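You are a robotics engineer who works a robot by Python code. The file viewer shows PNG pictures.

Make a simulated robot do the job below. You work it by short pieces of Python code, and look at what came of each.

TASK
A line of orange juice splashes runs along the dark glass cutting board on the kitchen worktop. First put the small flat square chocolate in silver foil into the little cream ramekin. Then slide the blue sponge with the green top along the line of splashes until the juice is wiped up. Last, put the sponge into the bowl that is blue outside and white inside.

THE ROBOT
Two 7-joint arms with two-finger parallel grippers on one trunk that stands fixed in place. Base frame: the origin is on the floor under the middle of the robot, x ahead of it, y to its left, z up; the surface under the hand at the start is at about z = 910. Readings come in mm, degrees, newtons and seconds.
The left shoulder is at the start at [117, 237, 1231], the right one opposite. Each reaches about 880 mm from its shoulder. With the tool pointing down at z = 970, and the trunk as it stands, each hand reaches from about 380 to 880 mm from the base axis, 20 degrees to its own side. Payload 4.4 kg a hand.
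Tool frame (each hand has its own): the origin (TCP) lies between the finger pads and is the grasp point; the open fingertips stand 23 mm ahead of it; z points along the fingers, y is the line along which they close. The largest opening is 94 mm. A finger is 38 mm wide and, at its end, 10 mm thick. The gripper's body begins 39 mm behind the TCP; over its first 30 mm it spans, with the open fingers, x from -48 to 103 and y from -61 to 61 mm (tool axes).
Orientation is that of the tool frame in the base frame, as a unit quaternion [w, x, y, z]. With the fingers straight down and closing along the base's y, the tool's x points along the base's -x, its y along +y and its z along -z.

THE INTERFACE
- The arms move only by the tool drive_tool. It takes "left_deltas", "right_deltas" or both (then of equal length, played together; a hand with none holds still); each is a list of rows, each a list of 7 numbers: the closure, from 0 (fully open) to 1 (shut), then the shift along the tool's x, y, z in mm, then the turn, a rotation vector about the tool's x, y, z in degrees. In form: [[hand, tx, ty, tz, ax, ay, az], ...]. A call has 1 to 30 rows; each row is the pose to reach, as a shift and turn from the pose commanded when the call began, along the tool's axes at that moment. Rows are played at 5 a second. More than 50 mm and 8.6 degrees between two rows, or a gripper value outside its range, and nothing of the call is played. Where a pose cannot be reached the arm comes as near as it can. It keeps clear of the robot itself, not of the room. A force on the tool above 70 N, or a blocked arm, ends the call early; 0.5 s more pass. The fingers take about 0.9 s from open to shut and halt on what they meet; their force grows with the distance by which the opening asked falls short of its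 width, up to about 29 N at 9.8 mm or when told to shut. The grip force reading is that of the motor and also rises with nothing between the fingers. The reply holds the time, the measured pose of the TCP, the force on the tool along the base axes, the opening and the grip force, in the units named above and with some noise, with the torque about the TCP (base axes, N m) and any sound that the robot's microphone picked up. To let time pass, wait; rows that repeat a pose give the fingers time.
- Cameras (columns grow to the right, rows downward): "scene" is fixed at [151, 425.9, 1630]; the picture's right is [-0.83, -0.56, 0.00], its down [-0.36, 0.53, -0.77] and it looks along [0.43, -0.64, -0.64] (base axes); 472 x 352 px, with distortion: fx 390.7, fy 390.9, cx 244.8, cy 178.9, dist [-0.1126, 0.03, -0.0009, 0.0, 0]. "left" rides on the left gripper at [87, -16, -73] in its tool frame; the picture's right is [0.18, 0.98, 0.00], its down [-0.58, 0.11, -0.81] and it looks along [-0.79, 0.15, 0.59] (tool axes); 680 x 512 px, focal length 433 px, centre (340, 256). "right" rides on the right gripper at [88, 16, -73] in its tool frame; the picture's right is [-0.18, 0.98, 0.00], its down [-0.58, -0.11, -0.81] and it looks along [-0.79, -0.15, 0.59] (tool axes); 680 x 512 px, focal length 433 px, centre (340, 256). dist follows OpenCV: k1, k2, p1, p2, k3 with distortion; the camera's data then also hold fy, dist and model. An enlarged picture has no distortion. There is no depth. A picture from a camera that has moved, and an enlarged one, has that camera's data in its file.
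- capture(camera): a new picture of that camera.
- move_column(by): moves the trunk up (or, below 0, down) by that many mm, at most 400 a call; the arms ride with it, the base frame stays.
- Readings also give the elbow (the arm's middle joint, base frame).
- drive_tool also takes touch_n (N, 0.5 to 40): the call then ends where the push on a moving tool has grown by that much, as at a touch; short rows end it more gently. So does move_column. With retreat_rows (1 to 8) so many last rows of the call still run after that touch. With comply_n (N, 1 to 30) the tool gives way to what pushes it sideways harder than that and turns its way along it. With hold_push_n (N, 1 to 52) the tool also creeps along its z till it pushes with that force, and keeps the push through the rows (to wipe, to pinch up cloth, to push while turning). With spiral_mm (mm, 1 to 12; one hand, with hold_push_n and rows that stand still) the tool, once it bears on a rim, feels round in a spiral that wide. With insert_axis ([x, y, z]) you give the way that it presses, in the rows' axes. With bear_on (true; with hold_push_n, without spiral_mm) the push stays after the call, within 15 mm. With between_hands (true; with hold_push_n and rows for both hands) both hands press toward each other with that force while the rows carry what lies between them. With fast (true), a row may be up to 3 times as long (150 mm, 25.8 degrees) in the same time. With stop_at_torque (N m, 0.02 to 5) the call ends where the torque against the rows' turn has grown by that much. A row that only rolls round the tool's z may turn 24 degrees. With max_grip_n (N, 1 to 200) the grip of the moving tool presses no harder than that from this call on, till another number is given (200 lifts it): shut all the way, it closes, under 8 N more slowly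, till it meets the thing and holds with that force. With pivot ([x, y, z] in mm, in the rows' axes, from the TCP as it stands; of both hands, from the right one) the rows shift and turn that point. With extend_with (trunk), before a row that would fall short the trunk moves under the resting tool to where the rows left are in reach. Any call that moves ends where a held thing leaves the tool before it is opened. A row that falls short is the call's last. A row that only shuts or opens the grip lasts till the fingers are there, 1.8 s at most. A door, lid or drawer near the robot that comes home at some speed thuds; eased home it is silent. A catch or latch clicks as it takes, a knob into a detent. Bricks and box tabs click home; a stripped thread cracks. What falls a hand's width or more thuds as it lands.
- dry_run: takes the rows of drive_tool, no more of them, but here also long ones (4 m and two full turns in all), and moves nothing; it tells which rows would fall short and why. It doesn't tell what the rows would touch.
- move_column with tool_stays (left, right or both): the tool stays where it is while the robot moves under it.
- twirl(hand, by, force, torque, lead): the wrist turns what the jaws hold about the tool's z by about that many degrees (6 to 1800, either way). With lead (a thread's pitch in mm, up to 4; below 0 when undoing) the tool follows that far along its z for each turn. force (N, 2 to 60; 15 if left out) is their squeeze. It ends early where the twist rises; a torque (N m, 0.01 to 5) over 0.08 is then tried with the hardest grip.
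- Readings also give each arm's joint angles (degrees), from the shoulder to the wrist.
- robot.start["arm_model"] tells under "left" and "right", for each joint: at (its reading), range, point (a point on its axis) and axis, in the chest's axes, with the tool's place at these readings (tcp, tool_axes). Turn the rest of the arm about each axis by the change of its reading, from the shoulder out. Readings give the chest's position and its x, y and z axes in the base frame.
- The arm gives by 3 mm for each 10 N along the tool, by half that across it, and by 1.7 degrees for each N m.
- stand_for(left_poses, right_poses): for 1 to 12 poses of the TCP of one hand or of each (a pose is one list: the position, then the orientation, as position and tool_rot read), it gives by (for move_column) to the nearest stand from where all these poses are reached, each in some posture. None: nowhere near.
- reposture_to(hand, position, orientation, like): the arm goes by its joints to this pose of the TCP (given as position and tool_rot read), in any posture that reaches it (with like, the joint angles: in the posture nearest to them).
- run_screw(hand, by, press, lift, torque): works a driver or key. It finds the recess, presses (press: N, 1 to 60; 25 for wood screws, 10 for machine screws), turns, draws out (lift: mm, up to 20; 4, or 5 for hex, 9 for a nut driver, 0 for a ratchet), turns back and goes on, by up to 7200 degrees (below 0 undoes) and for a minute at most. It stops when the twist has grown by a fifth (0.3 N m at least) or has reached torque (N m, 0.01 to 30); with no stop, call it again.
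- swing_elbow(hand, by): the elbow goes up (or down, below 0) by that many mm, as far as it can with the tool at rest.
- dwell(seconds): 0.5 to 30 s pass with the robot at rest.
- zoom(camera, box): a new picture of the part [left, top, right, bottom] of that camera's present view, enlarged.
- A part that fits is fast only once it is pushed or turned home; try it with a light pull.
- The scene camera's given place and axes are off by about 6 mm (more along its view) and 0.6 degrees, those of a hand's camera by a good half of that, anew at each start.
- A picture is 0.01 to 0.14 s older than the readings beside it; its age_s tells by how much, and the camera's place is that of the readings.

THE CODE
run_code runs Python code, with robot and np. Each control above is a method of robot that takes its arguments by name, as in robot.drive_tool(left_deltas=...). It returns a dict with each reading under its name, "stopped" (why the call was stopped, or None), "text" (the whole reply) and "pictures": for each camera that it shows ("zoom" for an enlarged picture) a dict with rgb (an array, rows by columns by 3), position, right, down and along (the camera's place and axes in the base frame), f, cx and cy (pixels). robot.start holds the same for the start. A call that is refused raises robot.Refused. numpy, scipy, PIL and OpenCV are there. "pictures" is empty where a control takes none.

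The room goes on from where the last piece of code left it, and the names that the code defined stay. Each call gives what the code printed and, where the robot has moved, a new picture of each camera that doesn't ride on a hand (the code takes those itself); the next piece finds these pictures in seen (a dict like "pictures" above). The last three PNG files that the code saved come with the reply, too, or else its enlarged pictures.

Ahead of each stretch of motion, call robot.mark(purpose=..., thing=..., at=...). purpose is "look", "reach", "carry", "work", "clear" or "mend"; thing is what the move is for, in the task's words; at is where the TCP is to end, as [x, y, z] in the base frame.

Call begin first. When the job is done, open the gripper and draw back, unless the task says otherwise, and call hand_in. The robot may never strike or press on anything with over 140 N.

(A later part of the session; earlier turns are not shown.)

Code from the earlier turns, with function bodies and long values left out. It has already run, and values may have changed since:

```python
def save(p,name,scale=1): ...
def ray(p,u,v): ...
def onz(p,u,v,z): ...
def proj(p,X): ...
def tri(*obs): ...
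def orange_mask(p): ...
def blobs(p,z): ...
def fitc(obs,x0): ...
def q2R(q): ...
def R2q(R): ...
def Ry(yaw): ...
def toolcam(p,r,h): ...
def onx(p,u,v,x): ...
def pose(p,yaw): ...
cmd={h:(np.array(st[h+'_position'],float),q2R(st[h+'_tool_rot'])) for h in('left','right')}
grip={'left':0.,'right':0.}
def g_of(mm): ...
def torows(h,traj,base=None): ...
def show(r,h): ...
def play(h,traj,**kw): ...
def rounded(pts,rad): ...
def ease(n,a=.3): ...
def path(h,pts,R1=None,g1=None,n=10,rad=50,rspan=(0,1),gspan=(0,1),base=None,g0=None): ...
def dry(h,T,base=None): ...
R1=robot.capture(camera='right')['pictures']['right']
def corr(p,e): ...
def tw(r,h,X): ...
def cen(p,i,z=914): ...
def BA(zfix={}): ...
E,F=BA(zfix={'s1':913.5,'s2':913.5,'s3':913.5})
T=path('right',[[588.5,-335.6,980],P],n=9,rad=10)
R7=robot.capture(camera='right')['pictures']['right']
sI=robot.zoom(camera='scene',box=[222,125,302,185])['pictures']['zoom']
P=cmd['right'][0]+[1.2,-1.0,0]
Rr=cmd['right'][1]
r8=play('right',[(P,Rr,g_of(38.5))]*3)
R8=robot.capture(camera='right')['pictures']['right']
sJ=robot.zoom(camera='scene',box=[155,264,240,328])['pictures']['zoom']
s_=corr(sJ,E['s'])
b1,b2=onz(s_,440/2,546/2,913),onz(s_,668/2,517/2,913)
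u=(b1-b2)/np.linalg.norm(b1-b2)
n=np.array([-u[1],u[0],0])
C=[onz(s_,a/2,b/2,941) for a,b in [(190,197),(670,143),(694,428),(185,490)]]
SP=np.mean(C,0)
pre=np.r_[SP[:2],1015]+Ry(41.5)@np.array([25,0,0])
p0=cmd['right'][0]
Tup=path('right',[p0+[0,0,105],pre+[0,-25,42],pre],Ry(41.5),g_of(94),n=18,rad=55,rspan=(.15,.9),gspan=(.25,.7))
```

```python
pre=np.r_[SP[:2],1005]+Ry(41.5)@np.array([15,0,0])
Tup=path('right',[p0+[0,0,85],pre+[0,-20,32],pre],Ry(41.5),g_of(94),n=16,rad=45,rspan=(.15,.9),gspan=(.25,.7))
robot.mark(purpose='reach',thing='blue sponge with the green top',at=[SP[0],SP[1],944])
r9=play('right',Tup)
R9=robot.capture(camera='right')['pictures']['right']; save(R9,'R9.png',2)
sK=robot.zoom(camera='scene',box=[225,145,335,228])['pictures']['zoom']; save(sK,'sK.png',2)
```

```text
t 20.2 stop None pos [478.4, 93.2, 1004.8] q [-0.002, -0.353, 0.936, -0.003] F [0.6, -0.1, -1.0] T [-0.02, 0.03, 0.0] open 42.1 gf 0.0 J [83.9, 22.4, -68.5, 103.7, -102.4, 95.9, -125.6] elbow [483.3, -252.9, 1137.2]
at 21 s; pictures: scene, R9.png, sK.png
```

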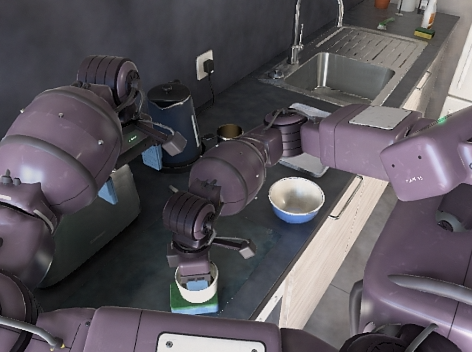

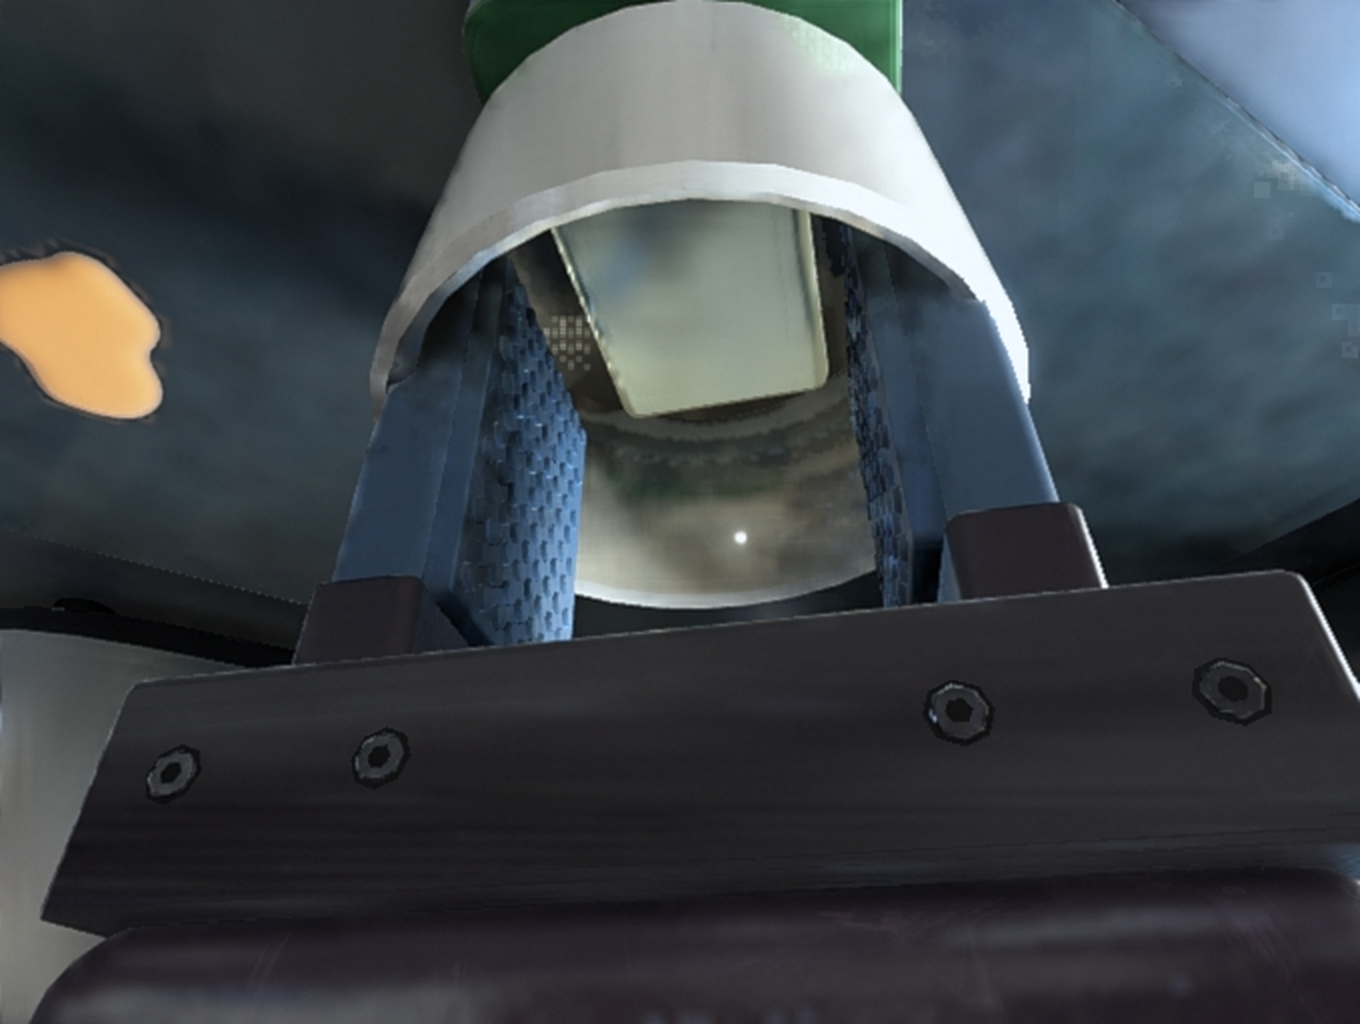

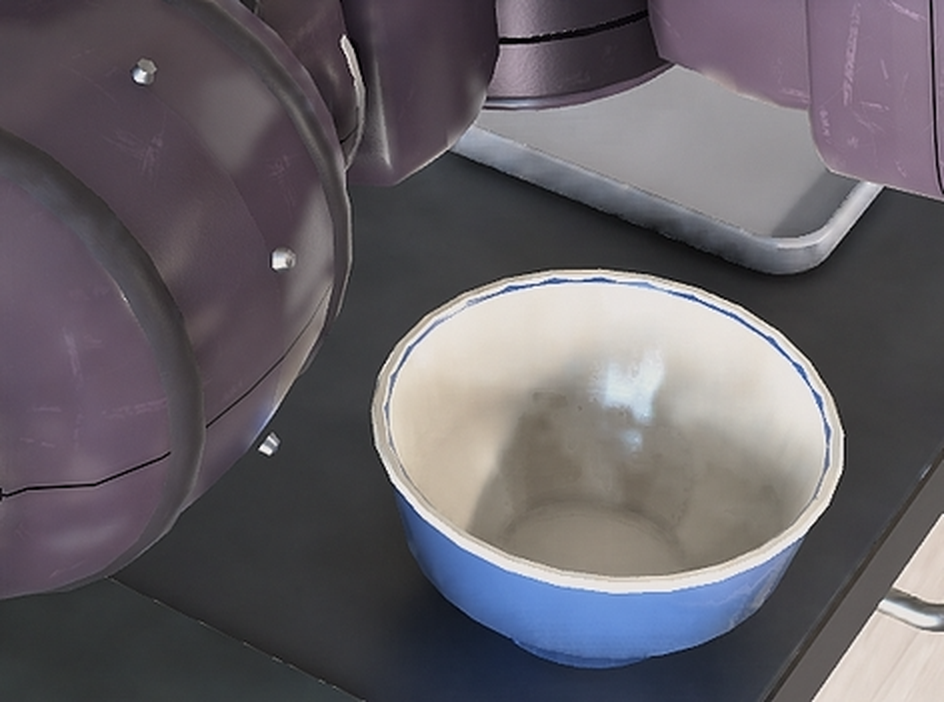

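```python
P=np.array([589.0,-335.3,954.0])
robot.mark(purpose='mend',thing='little cream ramekin back to its place',at=P.tolist())
T=path('right',[[530,20,1022],[589,-200,1015],[589,-335.3,1008],[589,-335.3,962]],Ry(12),n=20,rad=50,rspan=(.05,.85))
r10=play('right',T)
R10=robot.capture(camera='right')['pictures']['right']; save(R10,'R10.png',1.5)
if not r10['stopped'] and r10['right_opening']<50:
    T=[(np.array([589,-335.3,z]),Ry(12),0.) for z in np.arange(960,949,-2)]
    r11=play('right',T,touch_n=3)
    R11=robot.capture(camera='right')['pictures']['right']; save(R11,'R11.png',1.5)
sL=robot.zoom(camera='scene',box=[222,125,302,185])['pictures']['zoom']; save(sL,'sL.png',2)
```

```text
t 26.3 stop None pos [590.9, -335.2, 962.9] q [-0.001, -0.105, 0.994, 0.0] F [0.1, -0.3, -0.6] T [-0.02, -0.03, 0.0] open 42.9 gf 0.0 J [61.0, 72.4, -57.9, 103.4, -97.7, 82.6, -148.2] elbow [321.8, -551.7, 1174.8]
t 28.8 stop stopped in row 6 (right hand): the force on the tool changed by as much as was asked; the commanded pose now lies on the row's line, as far along as the tool got pos [590.5, -335.6, 952.5] q [0.002, -0.104, 0.995, -0.001] F [0.1, -0.6, 0.2] T [0.02, -0.06, 0.01] open 42.9 gf 0.0 J [60.4, 72.1, -58.1, 103.2, -98.7, 81.6, -148.1] elbow [324.5, -551.9, 1171.5]
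at 30 s; pictures: scene, R10.png, R11.png, sL.png
```

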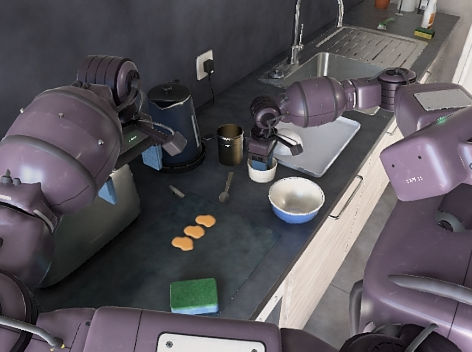

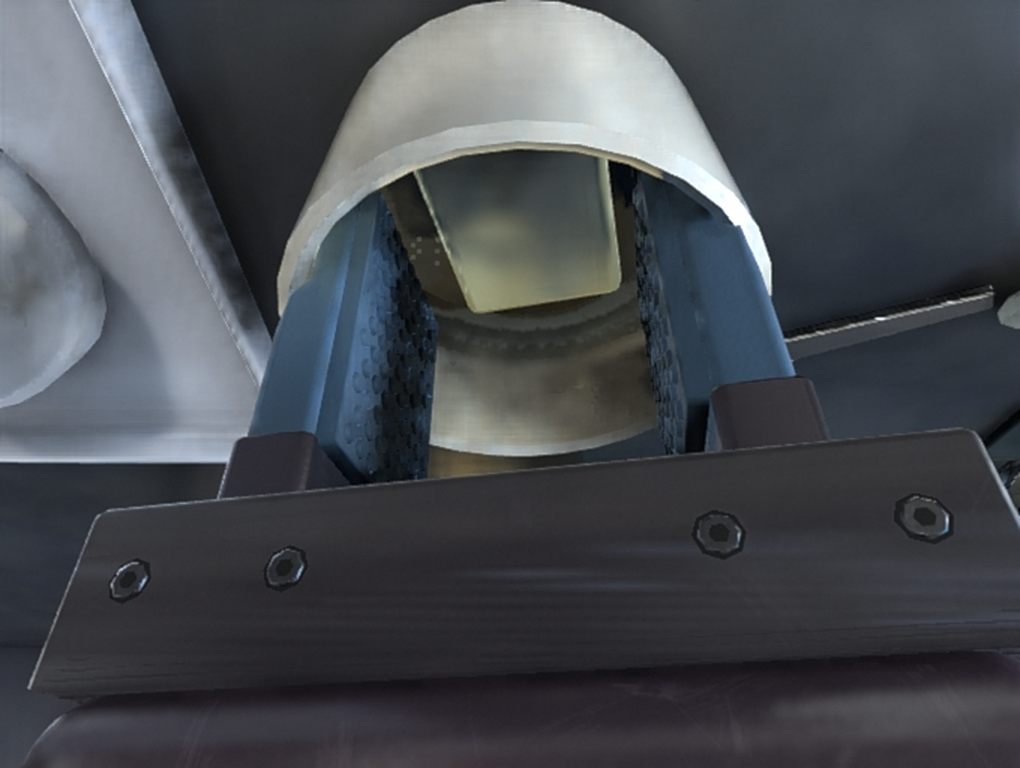

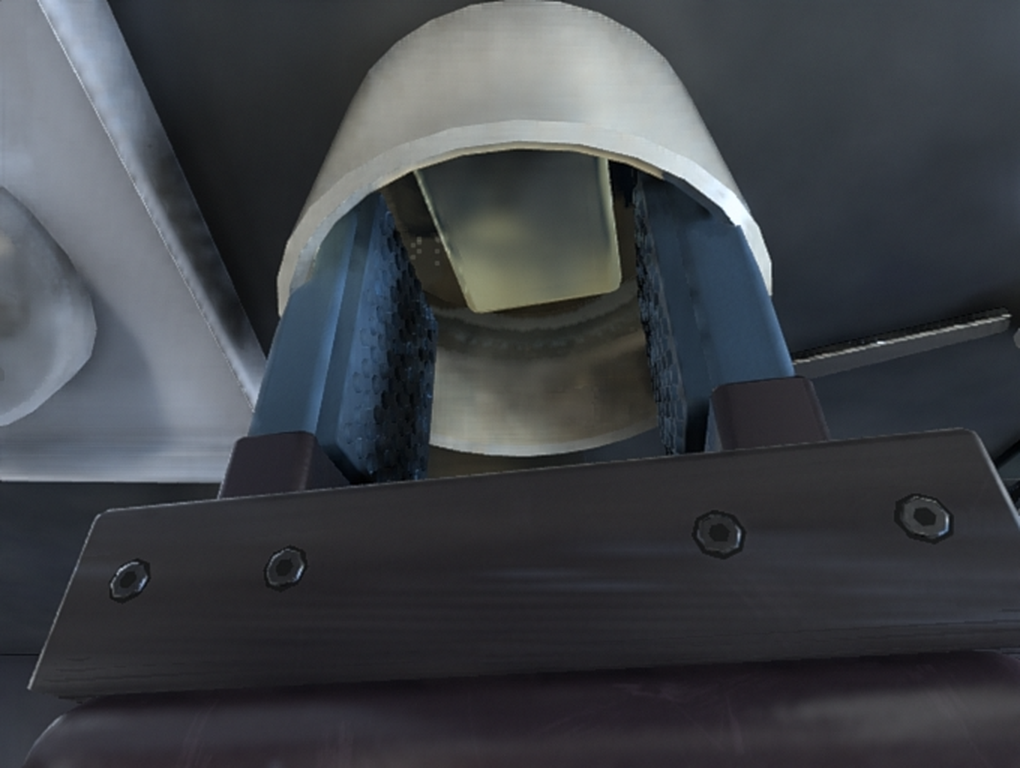

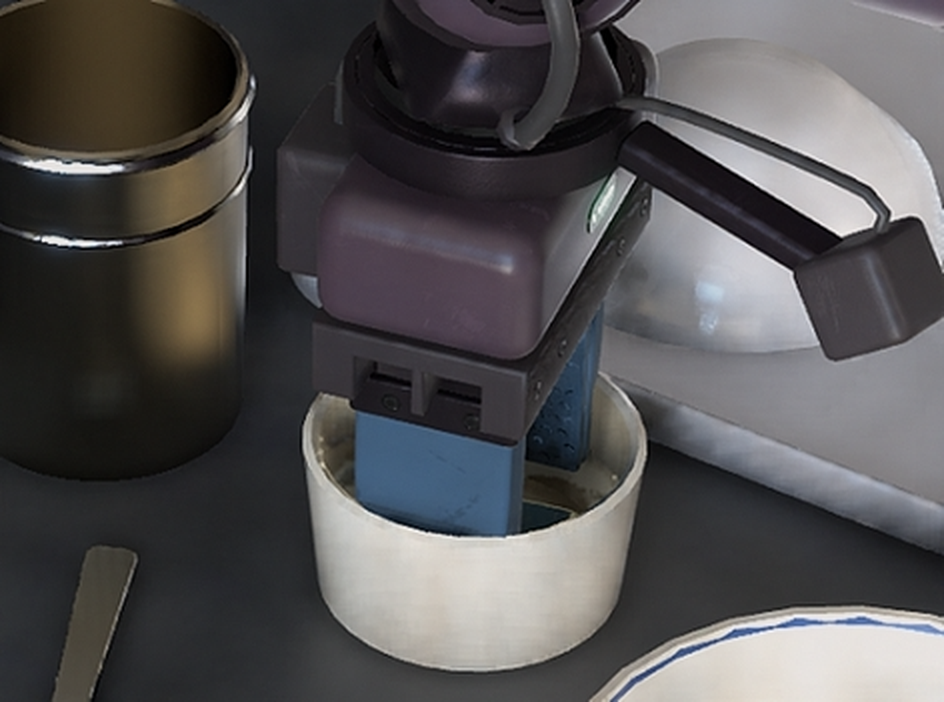

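```python
r_=corr(R11,E['r'])
for z in (920,924,928): print(z,np.linalg.norm(onz(r_,468/1.5,316/1.5,z)-onz(r_,624/1.5,291/1.5,z)))
p0,Rr=cmd['right']
robot.mark(purpose='clear',thing='little cream ramekin',at=(p0+[0,0,50]).tolist())
r12=play('right',[(p0+[0,0,0],Rr,g_of(27))]*4)
R12=robot.capture(camera='right')['pictures']['right']; save(R12,'R12.png',1.5)
if r12['right_opening']<32 and r12['right_finger_force']<2:
    r13=play('right',path('right',[p0+[0,0,50]],n=4))
    R13=robot.capture(camera='right')['pictures']['right']; save(R13,'R13.png',1.5)
    sM=robot.zoom(camera='scene',box=[222,125,302,185])['pictures']['zoom']; save(sM,'sM.png',2)
```

```text
920 37.72109833693583
924 36.30501974346092
928 34.88894114998597
t 31.4 stop None pos [590.6, -335.6, 952.6] q [-0.002, -0.104, 0.995, -0.002] F [-0.8, 0.0, -0.1] T [0.0, 0.01, -0.02] open 26.5 gf 0.1 J [60.5, 71.9, -58.3, 103.0, -98.6, 82.1, -148.2] elbow [322.4, -550.0, 1166.8]
t 32.6 stop None pos [591.3, -335.4, 1003.7] q [-0.002, -0.104, 0.995, -0.002] F [0.2, 0.3, -0.2] T [0.0, 0.03, 0.01] open 26.5 gf 0.0 J [63.8, 74.3, -56.0, 104.8, -94.7, 86.3, -147.8] elbow [324.9, -551.5, 1192.6]
at 33 s; pictures: scene, R12.png, R13.png, sM.png
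```

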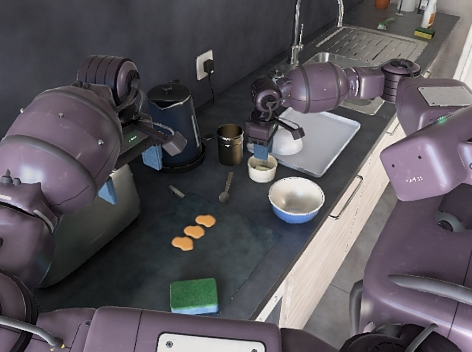

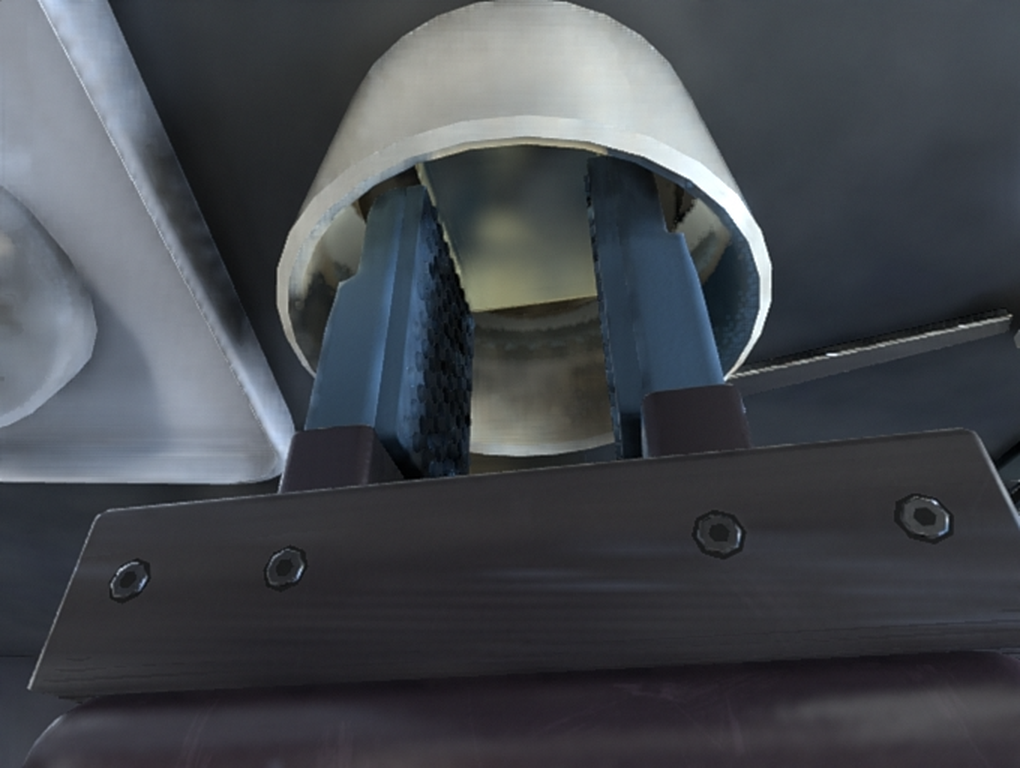

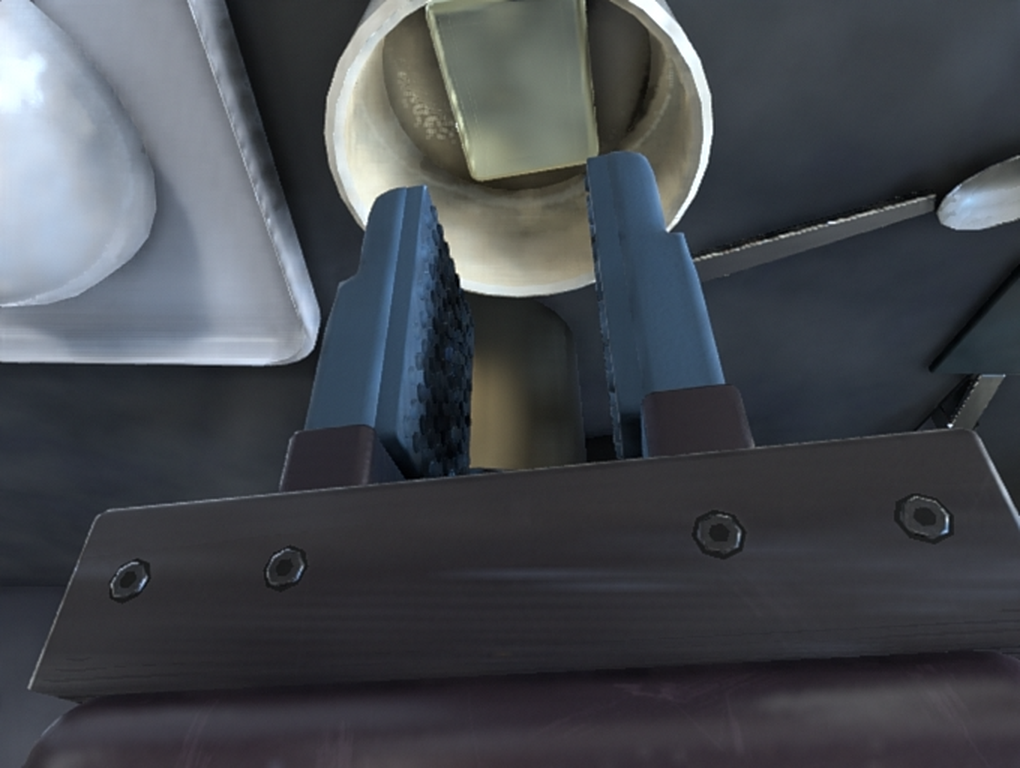

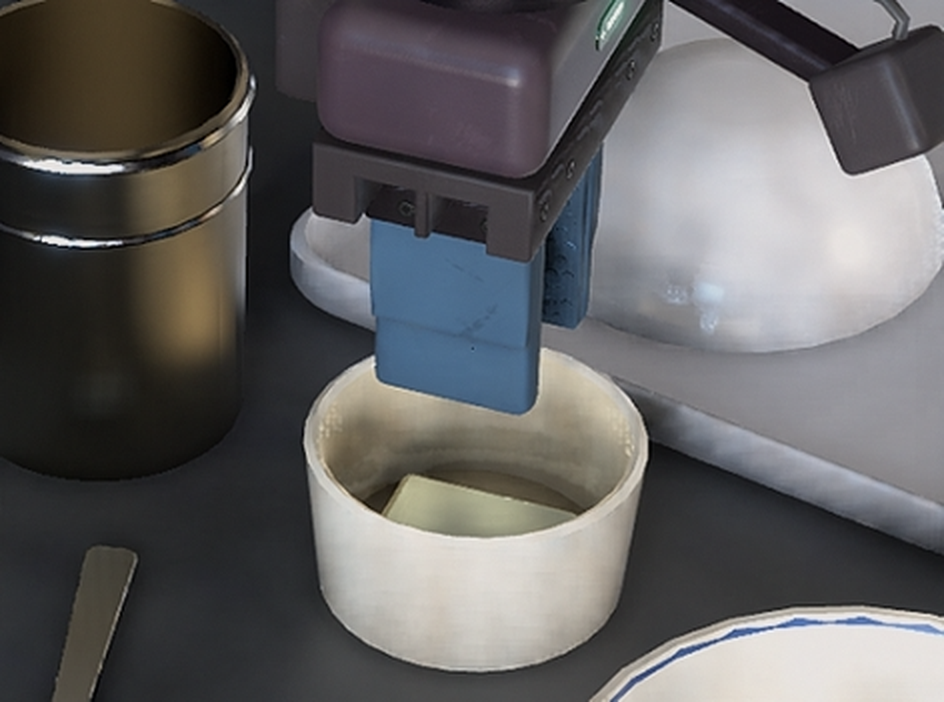

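```python
pre=np.r_[SP[:2],995]+Ry(41.5)@np.array([15,0,0])
robot.mark(purpose='reach',thing='blue sponge with the green top',at=[SP[0],SP[1],944])
T=path('right',[[575,-260,1030],pre+[8,-50,35],pre],Ry(41.5),g_of(94),n=14,rad=70,rspan=(.05,.9),gspan=(.15,.6))
r14=play('right',T)
R14=robot.capture(camera='right')['pictures']['right']; save(R14,'R14.png',2)
sN=robot.zoom(camera='scene',box=[155,264,240,328])['pictures']['zoom']; save(sN,'sN.png',2)
```

```text
t 35.8 stop None pos [475.5, 91.5, 998.0] q [-0.001, -0.354, 0.935, 0.0] F [0.0, -0.2, 0.2] T [-0.02, -0.01, 0.01] open 93.0 gf 0.0 J [83.4, 22.5, -69.2, 104.0, -102.9, 95.1, -125.4] elbow [482.0, -253.1, 1136.2]
at 36 s; pictures: scene, R14.png, sN.png
```

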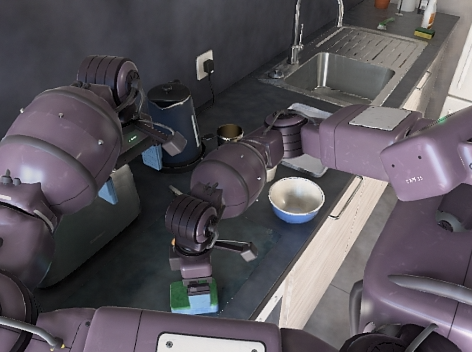

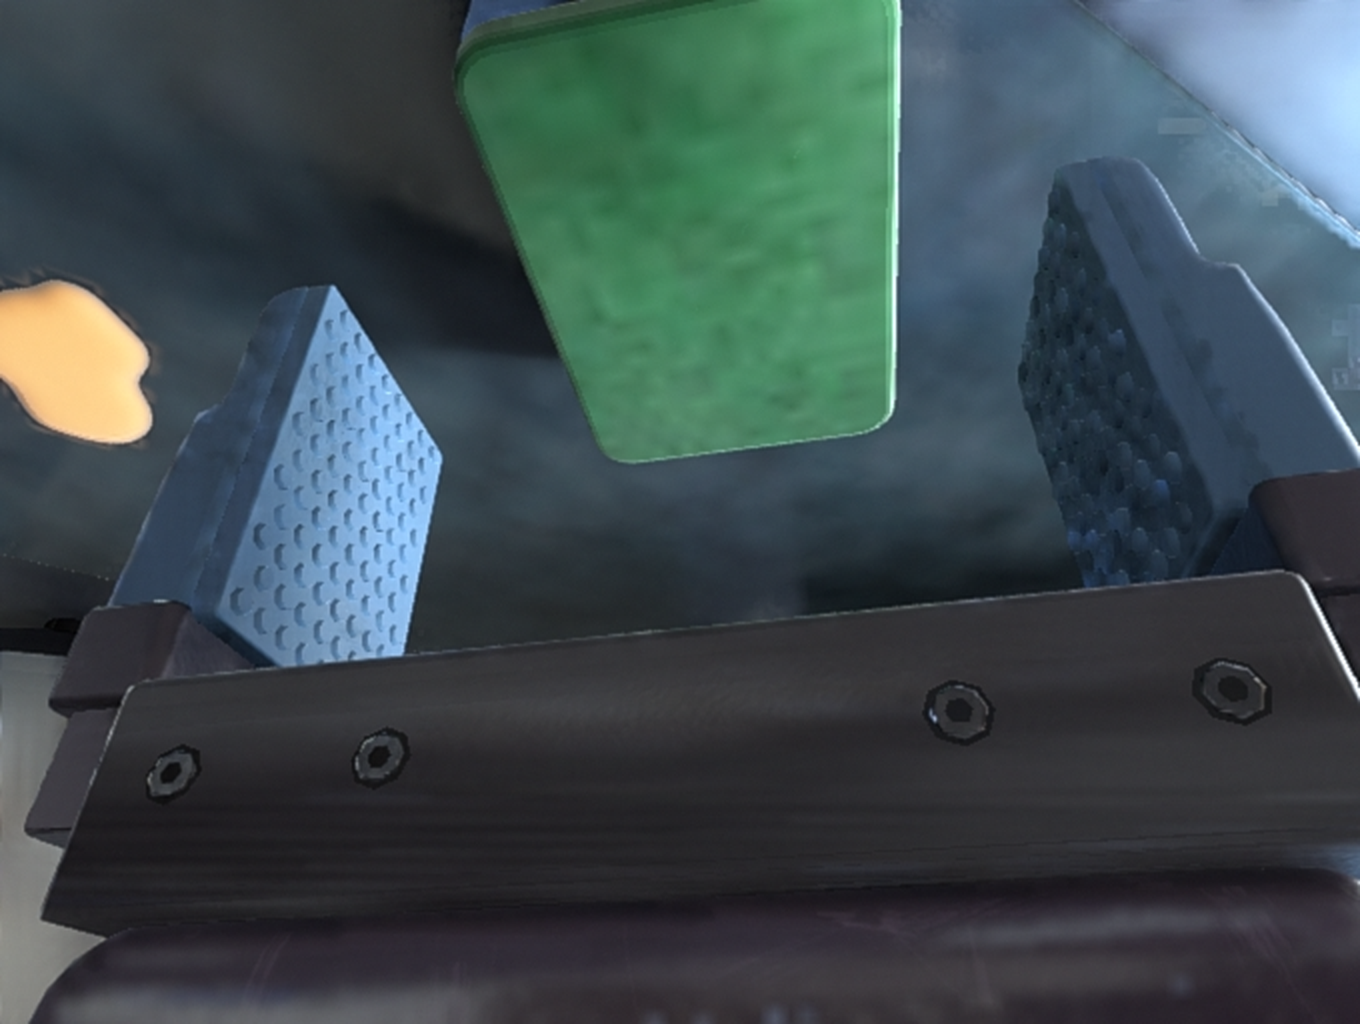

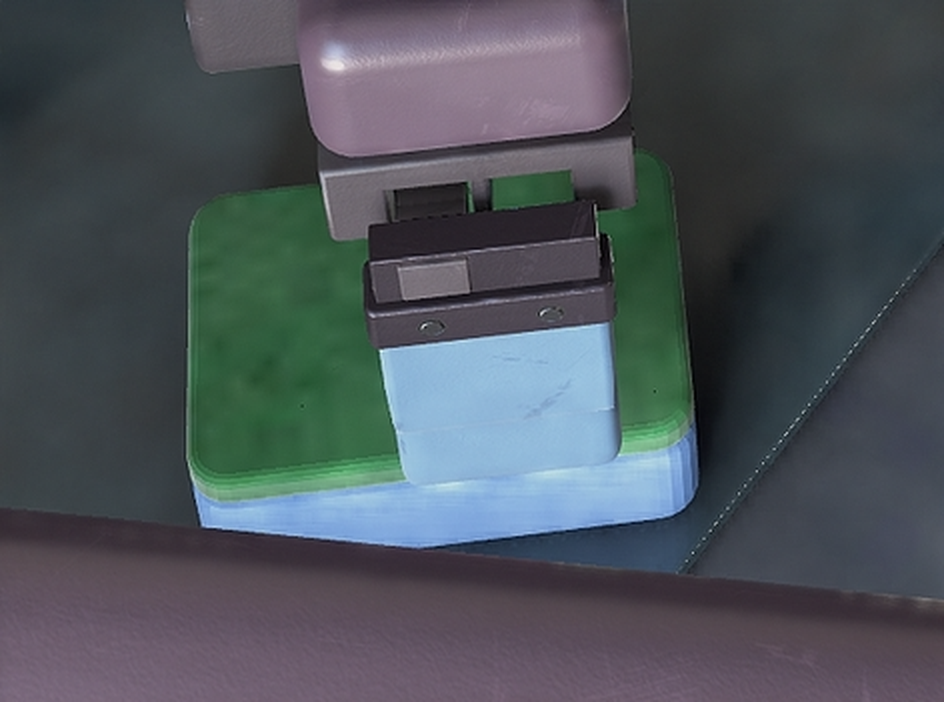

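```python
r_=corr(R14,E['r'])
C=[onz(r_,a/2,b/2,942) for a,b in [(608,467),(443,60),(902,-28),(896,428)]]
SP2=np.mean(C,0); d=C[0]-C[1]+C[3]-C[2]; yw=np.degrees(np.arctan2(d[1],d[0])); print(C,SP2,yw)
assert np.linalg.norm(SP2[:2]-SP[:2])<7
G=np.r_[(SP2[:2]*2+SP[:2])/3,945]
robot.mark(purpose='reach',thing='blue sponge with the green top',at=G.tolist())
r15=play('right',path('right',[G+[0,0,30],G],Ry(41.3),g_of(86),n=5,rad=22))
R15=robot.capture(camera='right')['pictures']['right']; save(R15,'R15.png',1.5)
```

```text
[array([543.6, 109.9, 942. ]), array([470.8,  46.6, 942. ]), array([427.9,  96.6, 942. ]), array([499. , 159.1, 942. ])] [485.3 103.1 942. ] 41.18632601696066
t 37.2 stop None pos [486.3, 103.1, 946.3] q [-0.003, -0.354, 0.935, 0.0] F [-1.0, -0.1, -0.3] T [-0.01, -0.03, -0.01] open 86.1 gf 0.0 J [80.9, 20.1, -73.0, 98.5, -106.8, 90.9, -128.5] elbow [476.5, -243.5, 1116.1]
at 37 s; pictures: scene, R15.png
```

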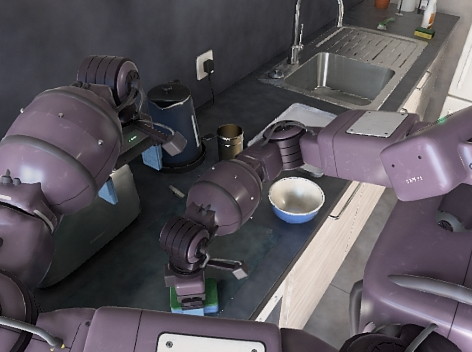

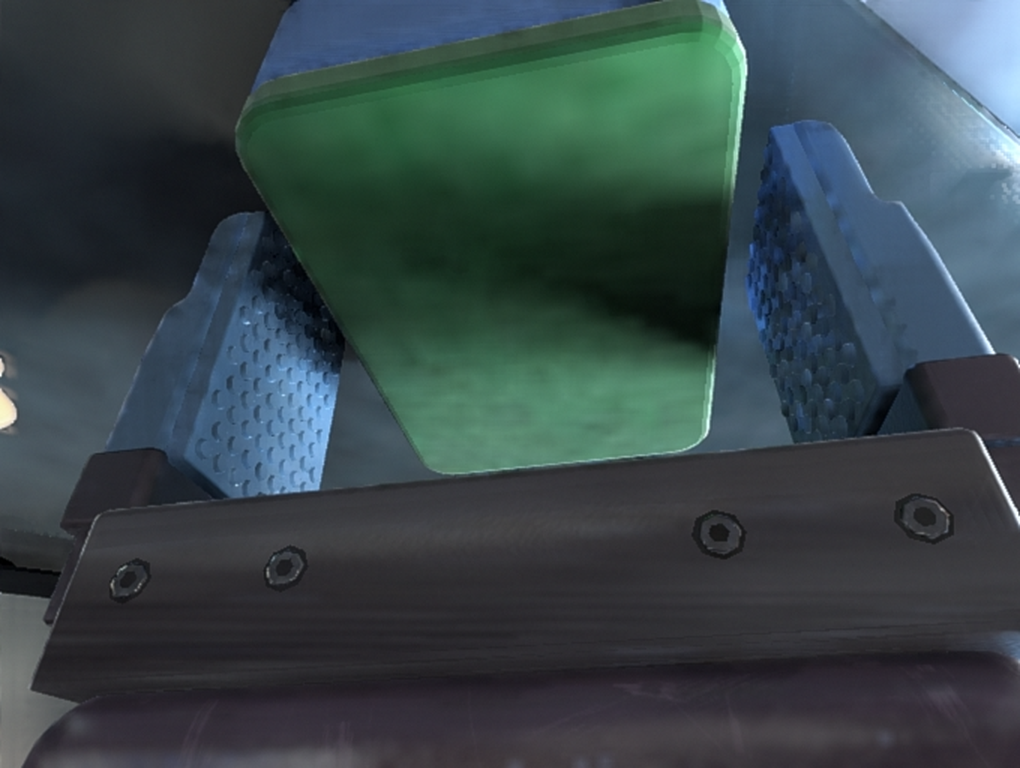

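```python
print('spoon bowl',[onz(corr(R1,E['r']),u/1.5,v/1.5,914) for u,v in [(115,237),(50,192),(60,260)]])
r16=play('right',[(G,Ry(41.3),1.0)]*4,max_grip_n=22)
if r16['right_finger_force']<12:
    r16=robot.dwell(seconds=0.5); show(r16,'right')
assert r16['right_finger_force']>12 and r16['right_opening']>45
W0=np.array([609.5,54,950.])
robot.mark(purpose='carry',thing='blue sponge to the start of the line of splashes',at=[609.5,54,946])
r17=play('right',path('right',[G+[6,-2,24],W0+[-8,3,19],W0],Ry(0),n=9,rad=25,rspan=(.08,.92)))
R17=robot.capture(camera='right')['pictures']['right']; save(R17,'R17.png',1.5)
sO=robot.zoom(camera='scene',box=[110,190,250,295])['pictures']['zoom']; save(sO,'sO.png',2)
```

```text
spoon bowl [array([ 621.6, -172.4,  914. ]), array([ 609.1, -188.4,  914. ]), array([ 638.6, -190.5,  914. ])]
t 40.5 stop None pos [486.6, 102.8, 947.4] q [-0.003, -0.354, 0.935, 0.0] F [-0.2, 0.1, 0.7] T [-0.01, -0.03, 0.01] open 31.3 gf 15.9 J [81.0, 20.1, -73.0, 98.5, -106.7, 91.0, -128.4] elbow [476.5, -243.5, 1116.1]
Traceback (most recent call last):
  File "code25", line 6, in <module>
    assert r16['right_finger_force']>12 and r16['right_opening']>45
           ^^^^^^^^^^^^^^^^^^^^^^^^^^^^^^^^^^^^^^^^^^^^^^^^^^^^^^^^
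AssertionError
at 41 s; pictures: scene
```

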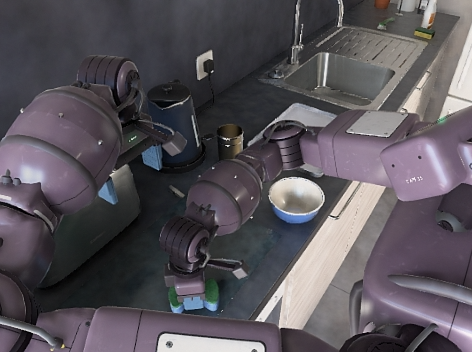

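```python
R16=robot.capture(camera='right')['pictures']['right']; save(R16,'R16.png',1.5)
sO=robot.zoom(camera='scene',box=[155,264,240,328])['pictures']['zoom']; save(sO,'sO.png',2)
print(r16['text'])
```

```text
t: 40.5
left_position: [587.0, 112.7, 1225.3]
left_tool_rot: [0.001, 0.0, 1.0, 0.0]
left_ft_force: [0.2, -0.3, -0.2]
left_mean force: [0.08, -0.06, -0.02]
left_ft_torque: [0.0, -0.01, 0.01]
left_opening: 93.9
left_finger_force: 0.1
left_joint angles: [99.8, 55.0, -61.8, 100.2, -76.9, 102.3, -110.7]
left_elbow: [442.1, 414.6, 1307.8]
right_position: [486.6, 102.8, 947.4]
right_tool_rot: [-0.003, -0.354, 0.935, 0.0]
right_ft_force: [-0.2, 0.1, 0.7]
right_mean force: [0.03, 0.02, 0.27]
right_ft_torque: [-0.01, -0.03, 0.01]
right_opening: 31.3
right_finger_force: 15.9
right_joint angles: [81.0, 20.1, -73.0, 98.5, -106.7, 91.0, -128.4]
right_elbow: [476.5, -243.5, 1116.1]
right joints allow a turn about the tool's z of: [310.0, -40.0]
trunk travel left (down, up): [-222.0, 167.0]
chest position: [72.4, -0.7, 1213.4]
chest axes: [[0.9869, 0.0, -0.1615], [0.0, 1.0, 0.0], [0.1615, 0.0, 0.9869]]
at 41 s; pictures: R16.png, sO.png
```

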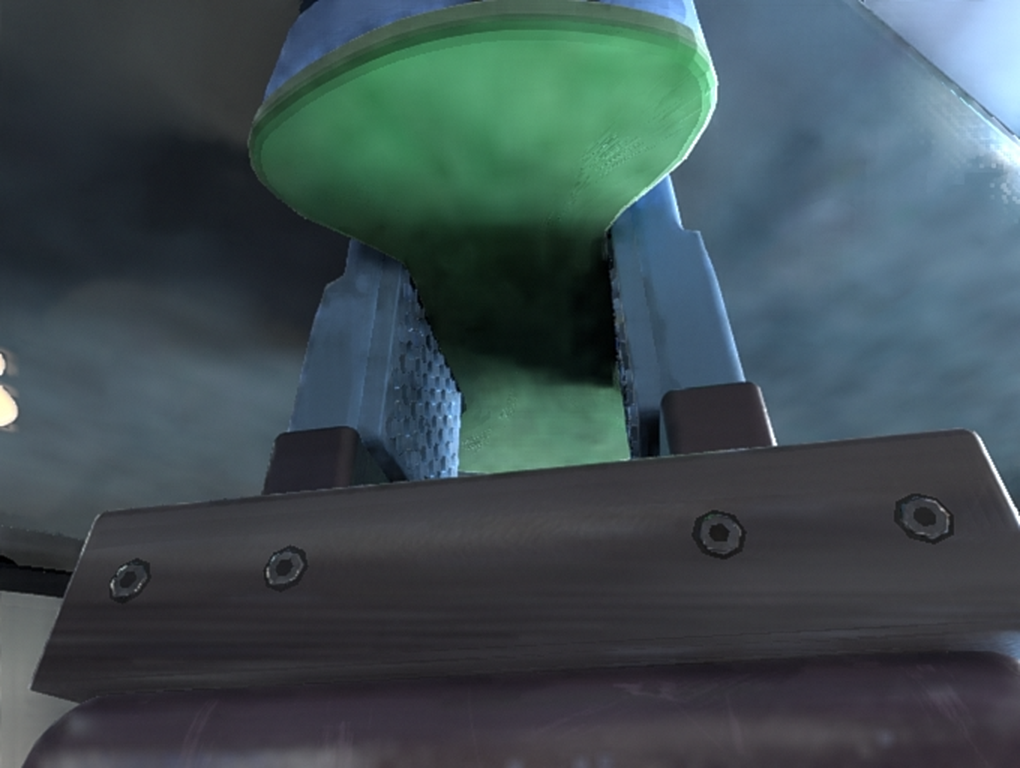

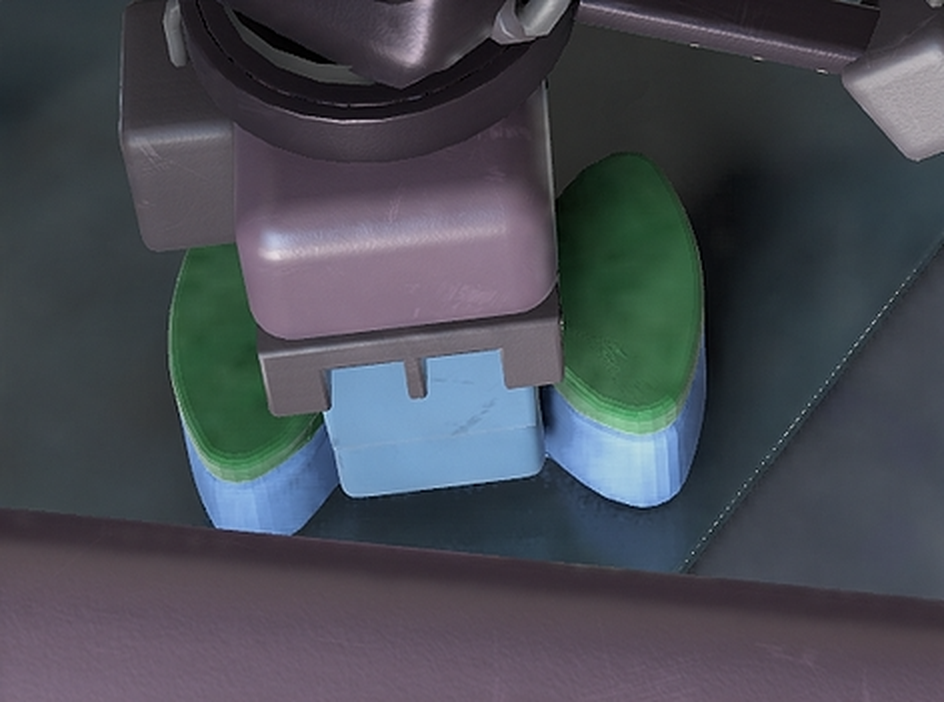

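```python
W0=np.array([609.5,54,950.])
robot.mark(purpose='carry',thing='blue sponge to the start of the line of splashes',at=[609.5,54,946])
r17=play('right',path('right',[G+[6,-2,24],W0+[-8,3,19],W0],Ry(0),g_of(46),n=9,rad=25,rspan=(.08,.92),g0=g_of(30),gspan=(0,.5)))
R17=robot.capture(camera='right')['pictures']['right']; save(R17,'R17.png',1.5)
sO=robot.zoom(camera='scene',box=[110,190,250,295])['pictures']['zoom']; save(sO,'sO.png',2)
print(blobs(corr(sO,E['s']),913.5))
```

```text
t 42.7 stop None pos [610.2, 53.8, 951.6] q [-0.003, 0.003, 1.0, 0.0] F [0.3, 0.6, 0.0] T [0.01, 0.02, -0.04] open 48.4 gf 7.6 J [80.3, 23.4, -67.1, 81.8, -106.4, 90.7, -107.6] elbow [477.3, -268.3, 1114.3]
[(array([606., -21.]), array([594.5, -24.9], dtype=float32), array([618.7, -15.7], dtype=float32), 131), (array([610.9, -49.8]), array([585.7, -70.2], dtype=float32), array([636.6, -30.7], dtype=float32), 1492), (array([610.6, -95.5]), array([ 586. , -115.4], dtype=float32), array([636.5, -77.1], dtype=float32), 1437)]
at 43 s; pictures: scene, R17.png, sO.png
```

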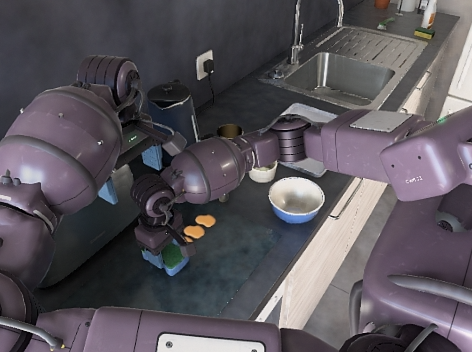

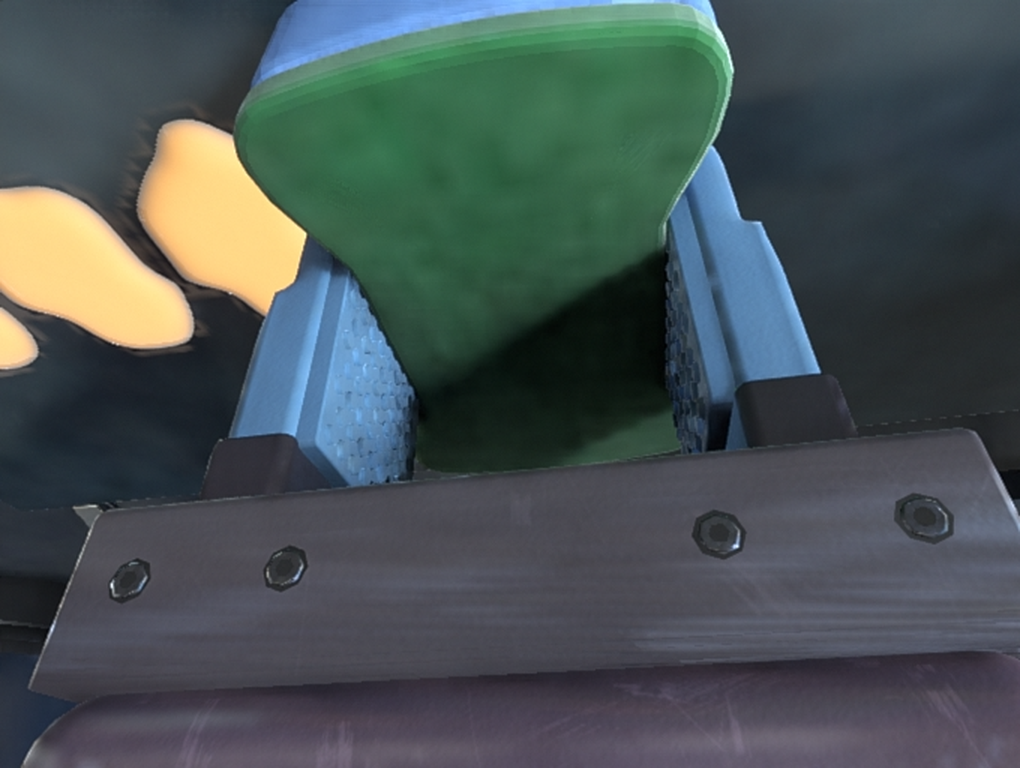

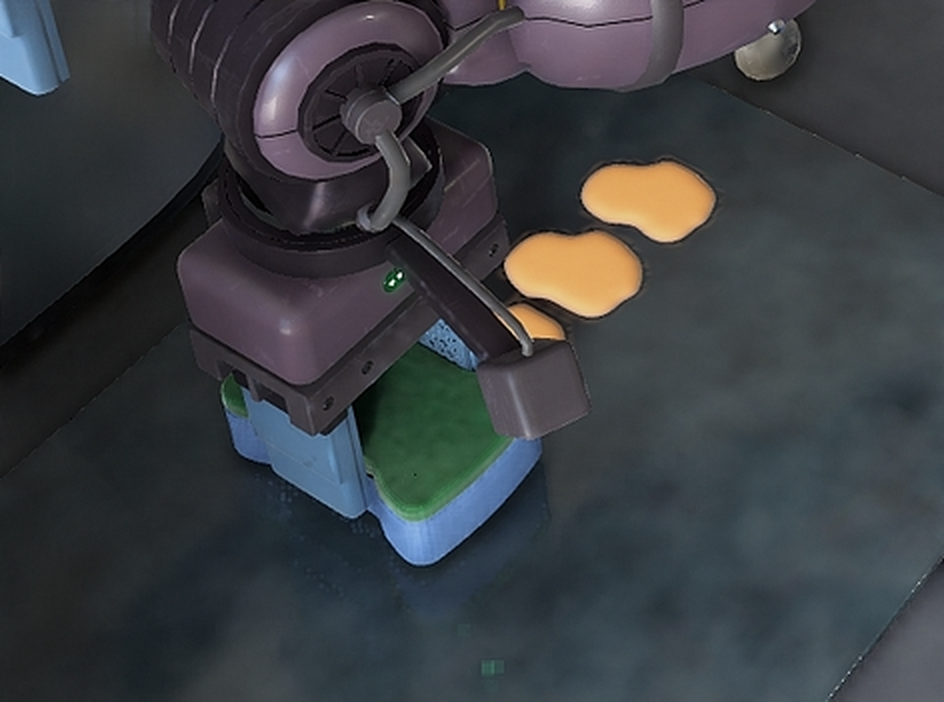

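```python
robot.mark(purpose='work',thing='wipe the line of juice splashes with the sponge',at=[610.5,-116,944])
T=[(np.array([609.5,54,z]),Ry(0),grip['right']) for z in np.arange(948,938.5,-1.8)]
r18=play('right',T,touch_n=3.5)
R18=robot.capture(camera='right')['pictures']['right']; save(R18,'R18.png',1.5)
```

```text
t 44.4 stop stopped in row 6 (right hand): the force on the tool changed by as much as was asked; the commanded pose now lies on the row's line, as far along as the tool got pos [610.3, 54.3, 944.9] q [-0.003, 0.003, 1.0, 0.0] F [-1.3, -0.4, 2.1] T [0.02, 0.02, -0.01] open 48.6 gf 7.5 J [80.0, 23.3, -67.5, 81.5, -106.7, 90.2, -107.8] elbow [473.8, -267.0, 1117.2]
at 44 s; pictures: scene, R18.png
```

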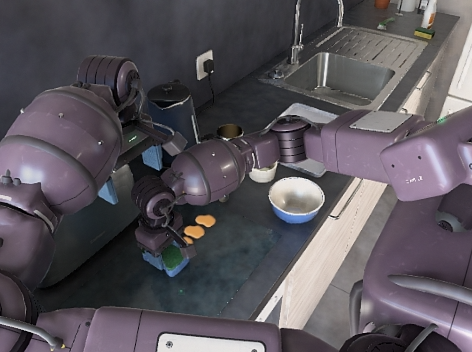

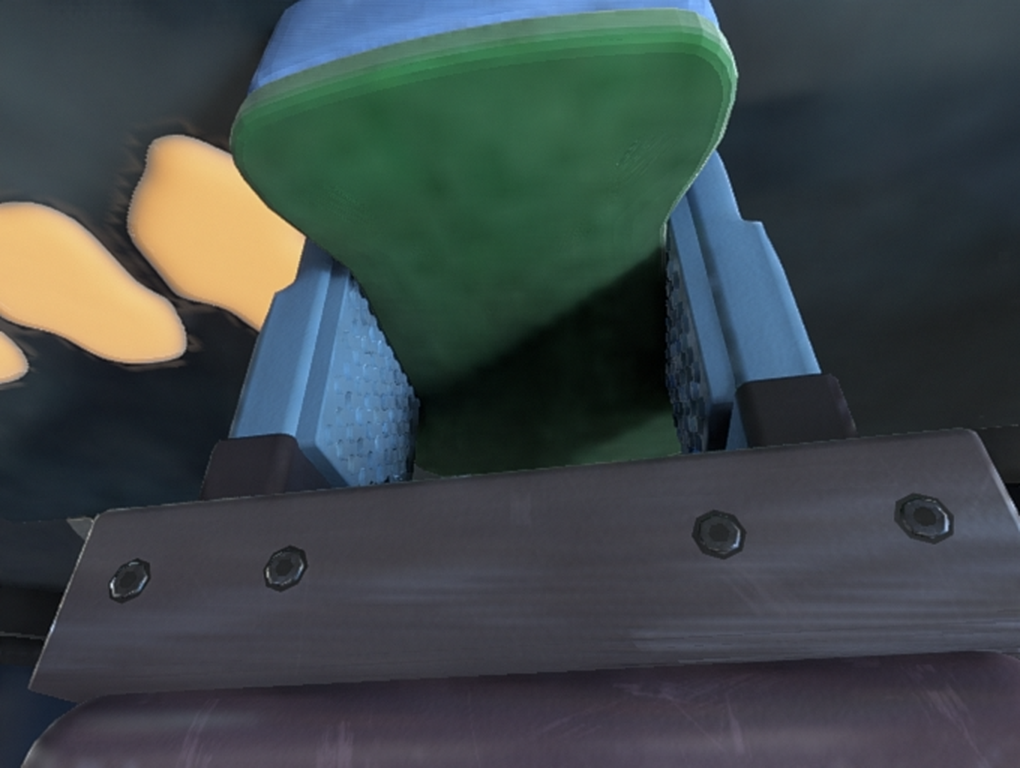

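```python
cmd['right']=(cmd['right'][0],Ry(0))
p0=cmd['right'][0]
robot.mark(purpose='work',thing='wipe the line of juice splashes with the sponge',at=[611,-122,944])
r19=play('right',path('right',[[611,-122,p0[2]]],n=24),hold_push_n=4)
print(r19['text'][-300:])
R19=robot.capture(camera='right')['pictures']['right']; save(R19,'R19.png',1.5)
sP=robot.zoom(camera='scene',box=[150,175,270,265])['pictures']['zoom']; save(sP,'sP.png',2)
```

```text
t 49.5 stop None pos [610.4, -121.3, 943.5] q [-0.002, 0.001, 1.0, 0.002] F [-0.1, 1.5, 4.7] T [0.02, -0.01, 0.01] open 48.6 gf 7.8 J [72.5, 46.7, -65.5, 97.5, -103.8, 87.5, -115.8] elbow [435.0, -420.5, 1129.8]
5.5, 97.5, -103.8, 87.5, -115.8]
right_elbow: [435.0, -420.5, 1129.8]
right joints allow a turn about the tool's z of: [300.0, -50.0]
trunk travel left (down, up): [-222.0, 167.0]
chest position: [72.2, -0.5, 1213.2]
chest axes: [[0.9868, 0.0, -0.1617], [0.0, 1.0, -0.0002], [0.1617, 0.0002, 0.9868]]
at 50 s; pictures: scene, R19.png, sP.png
```

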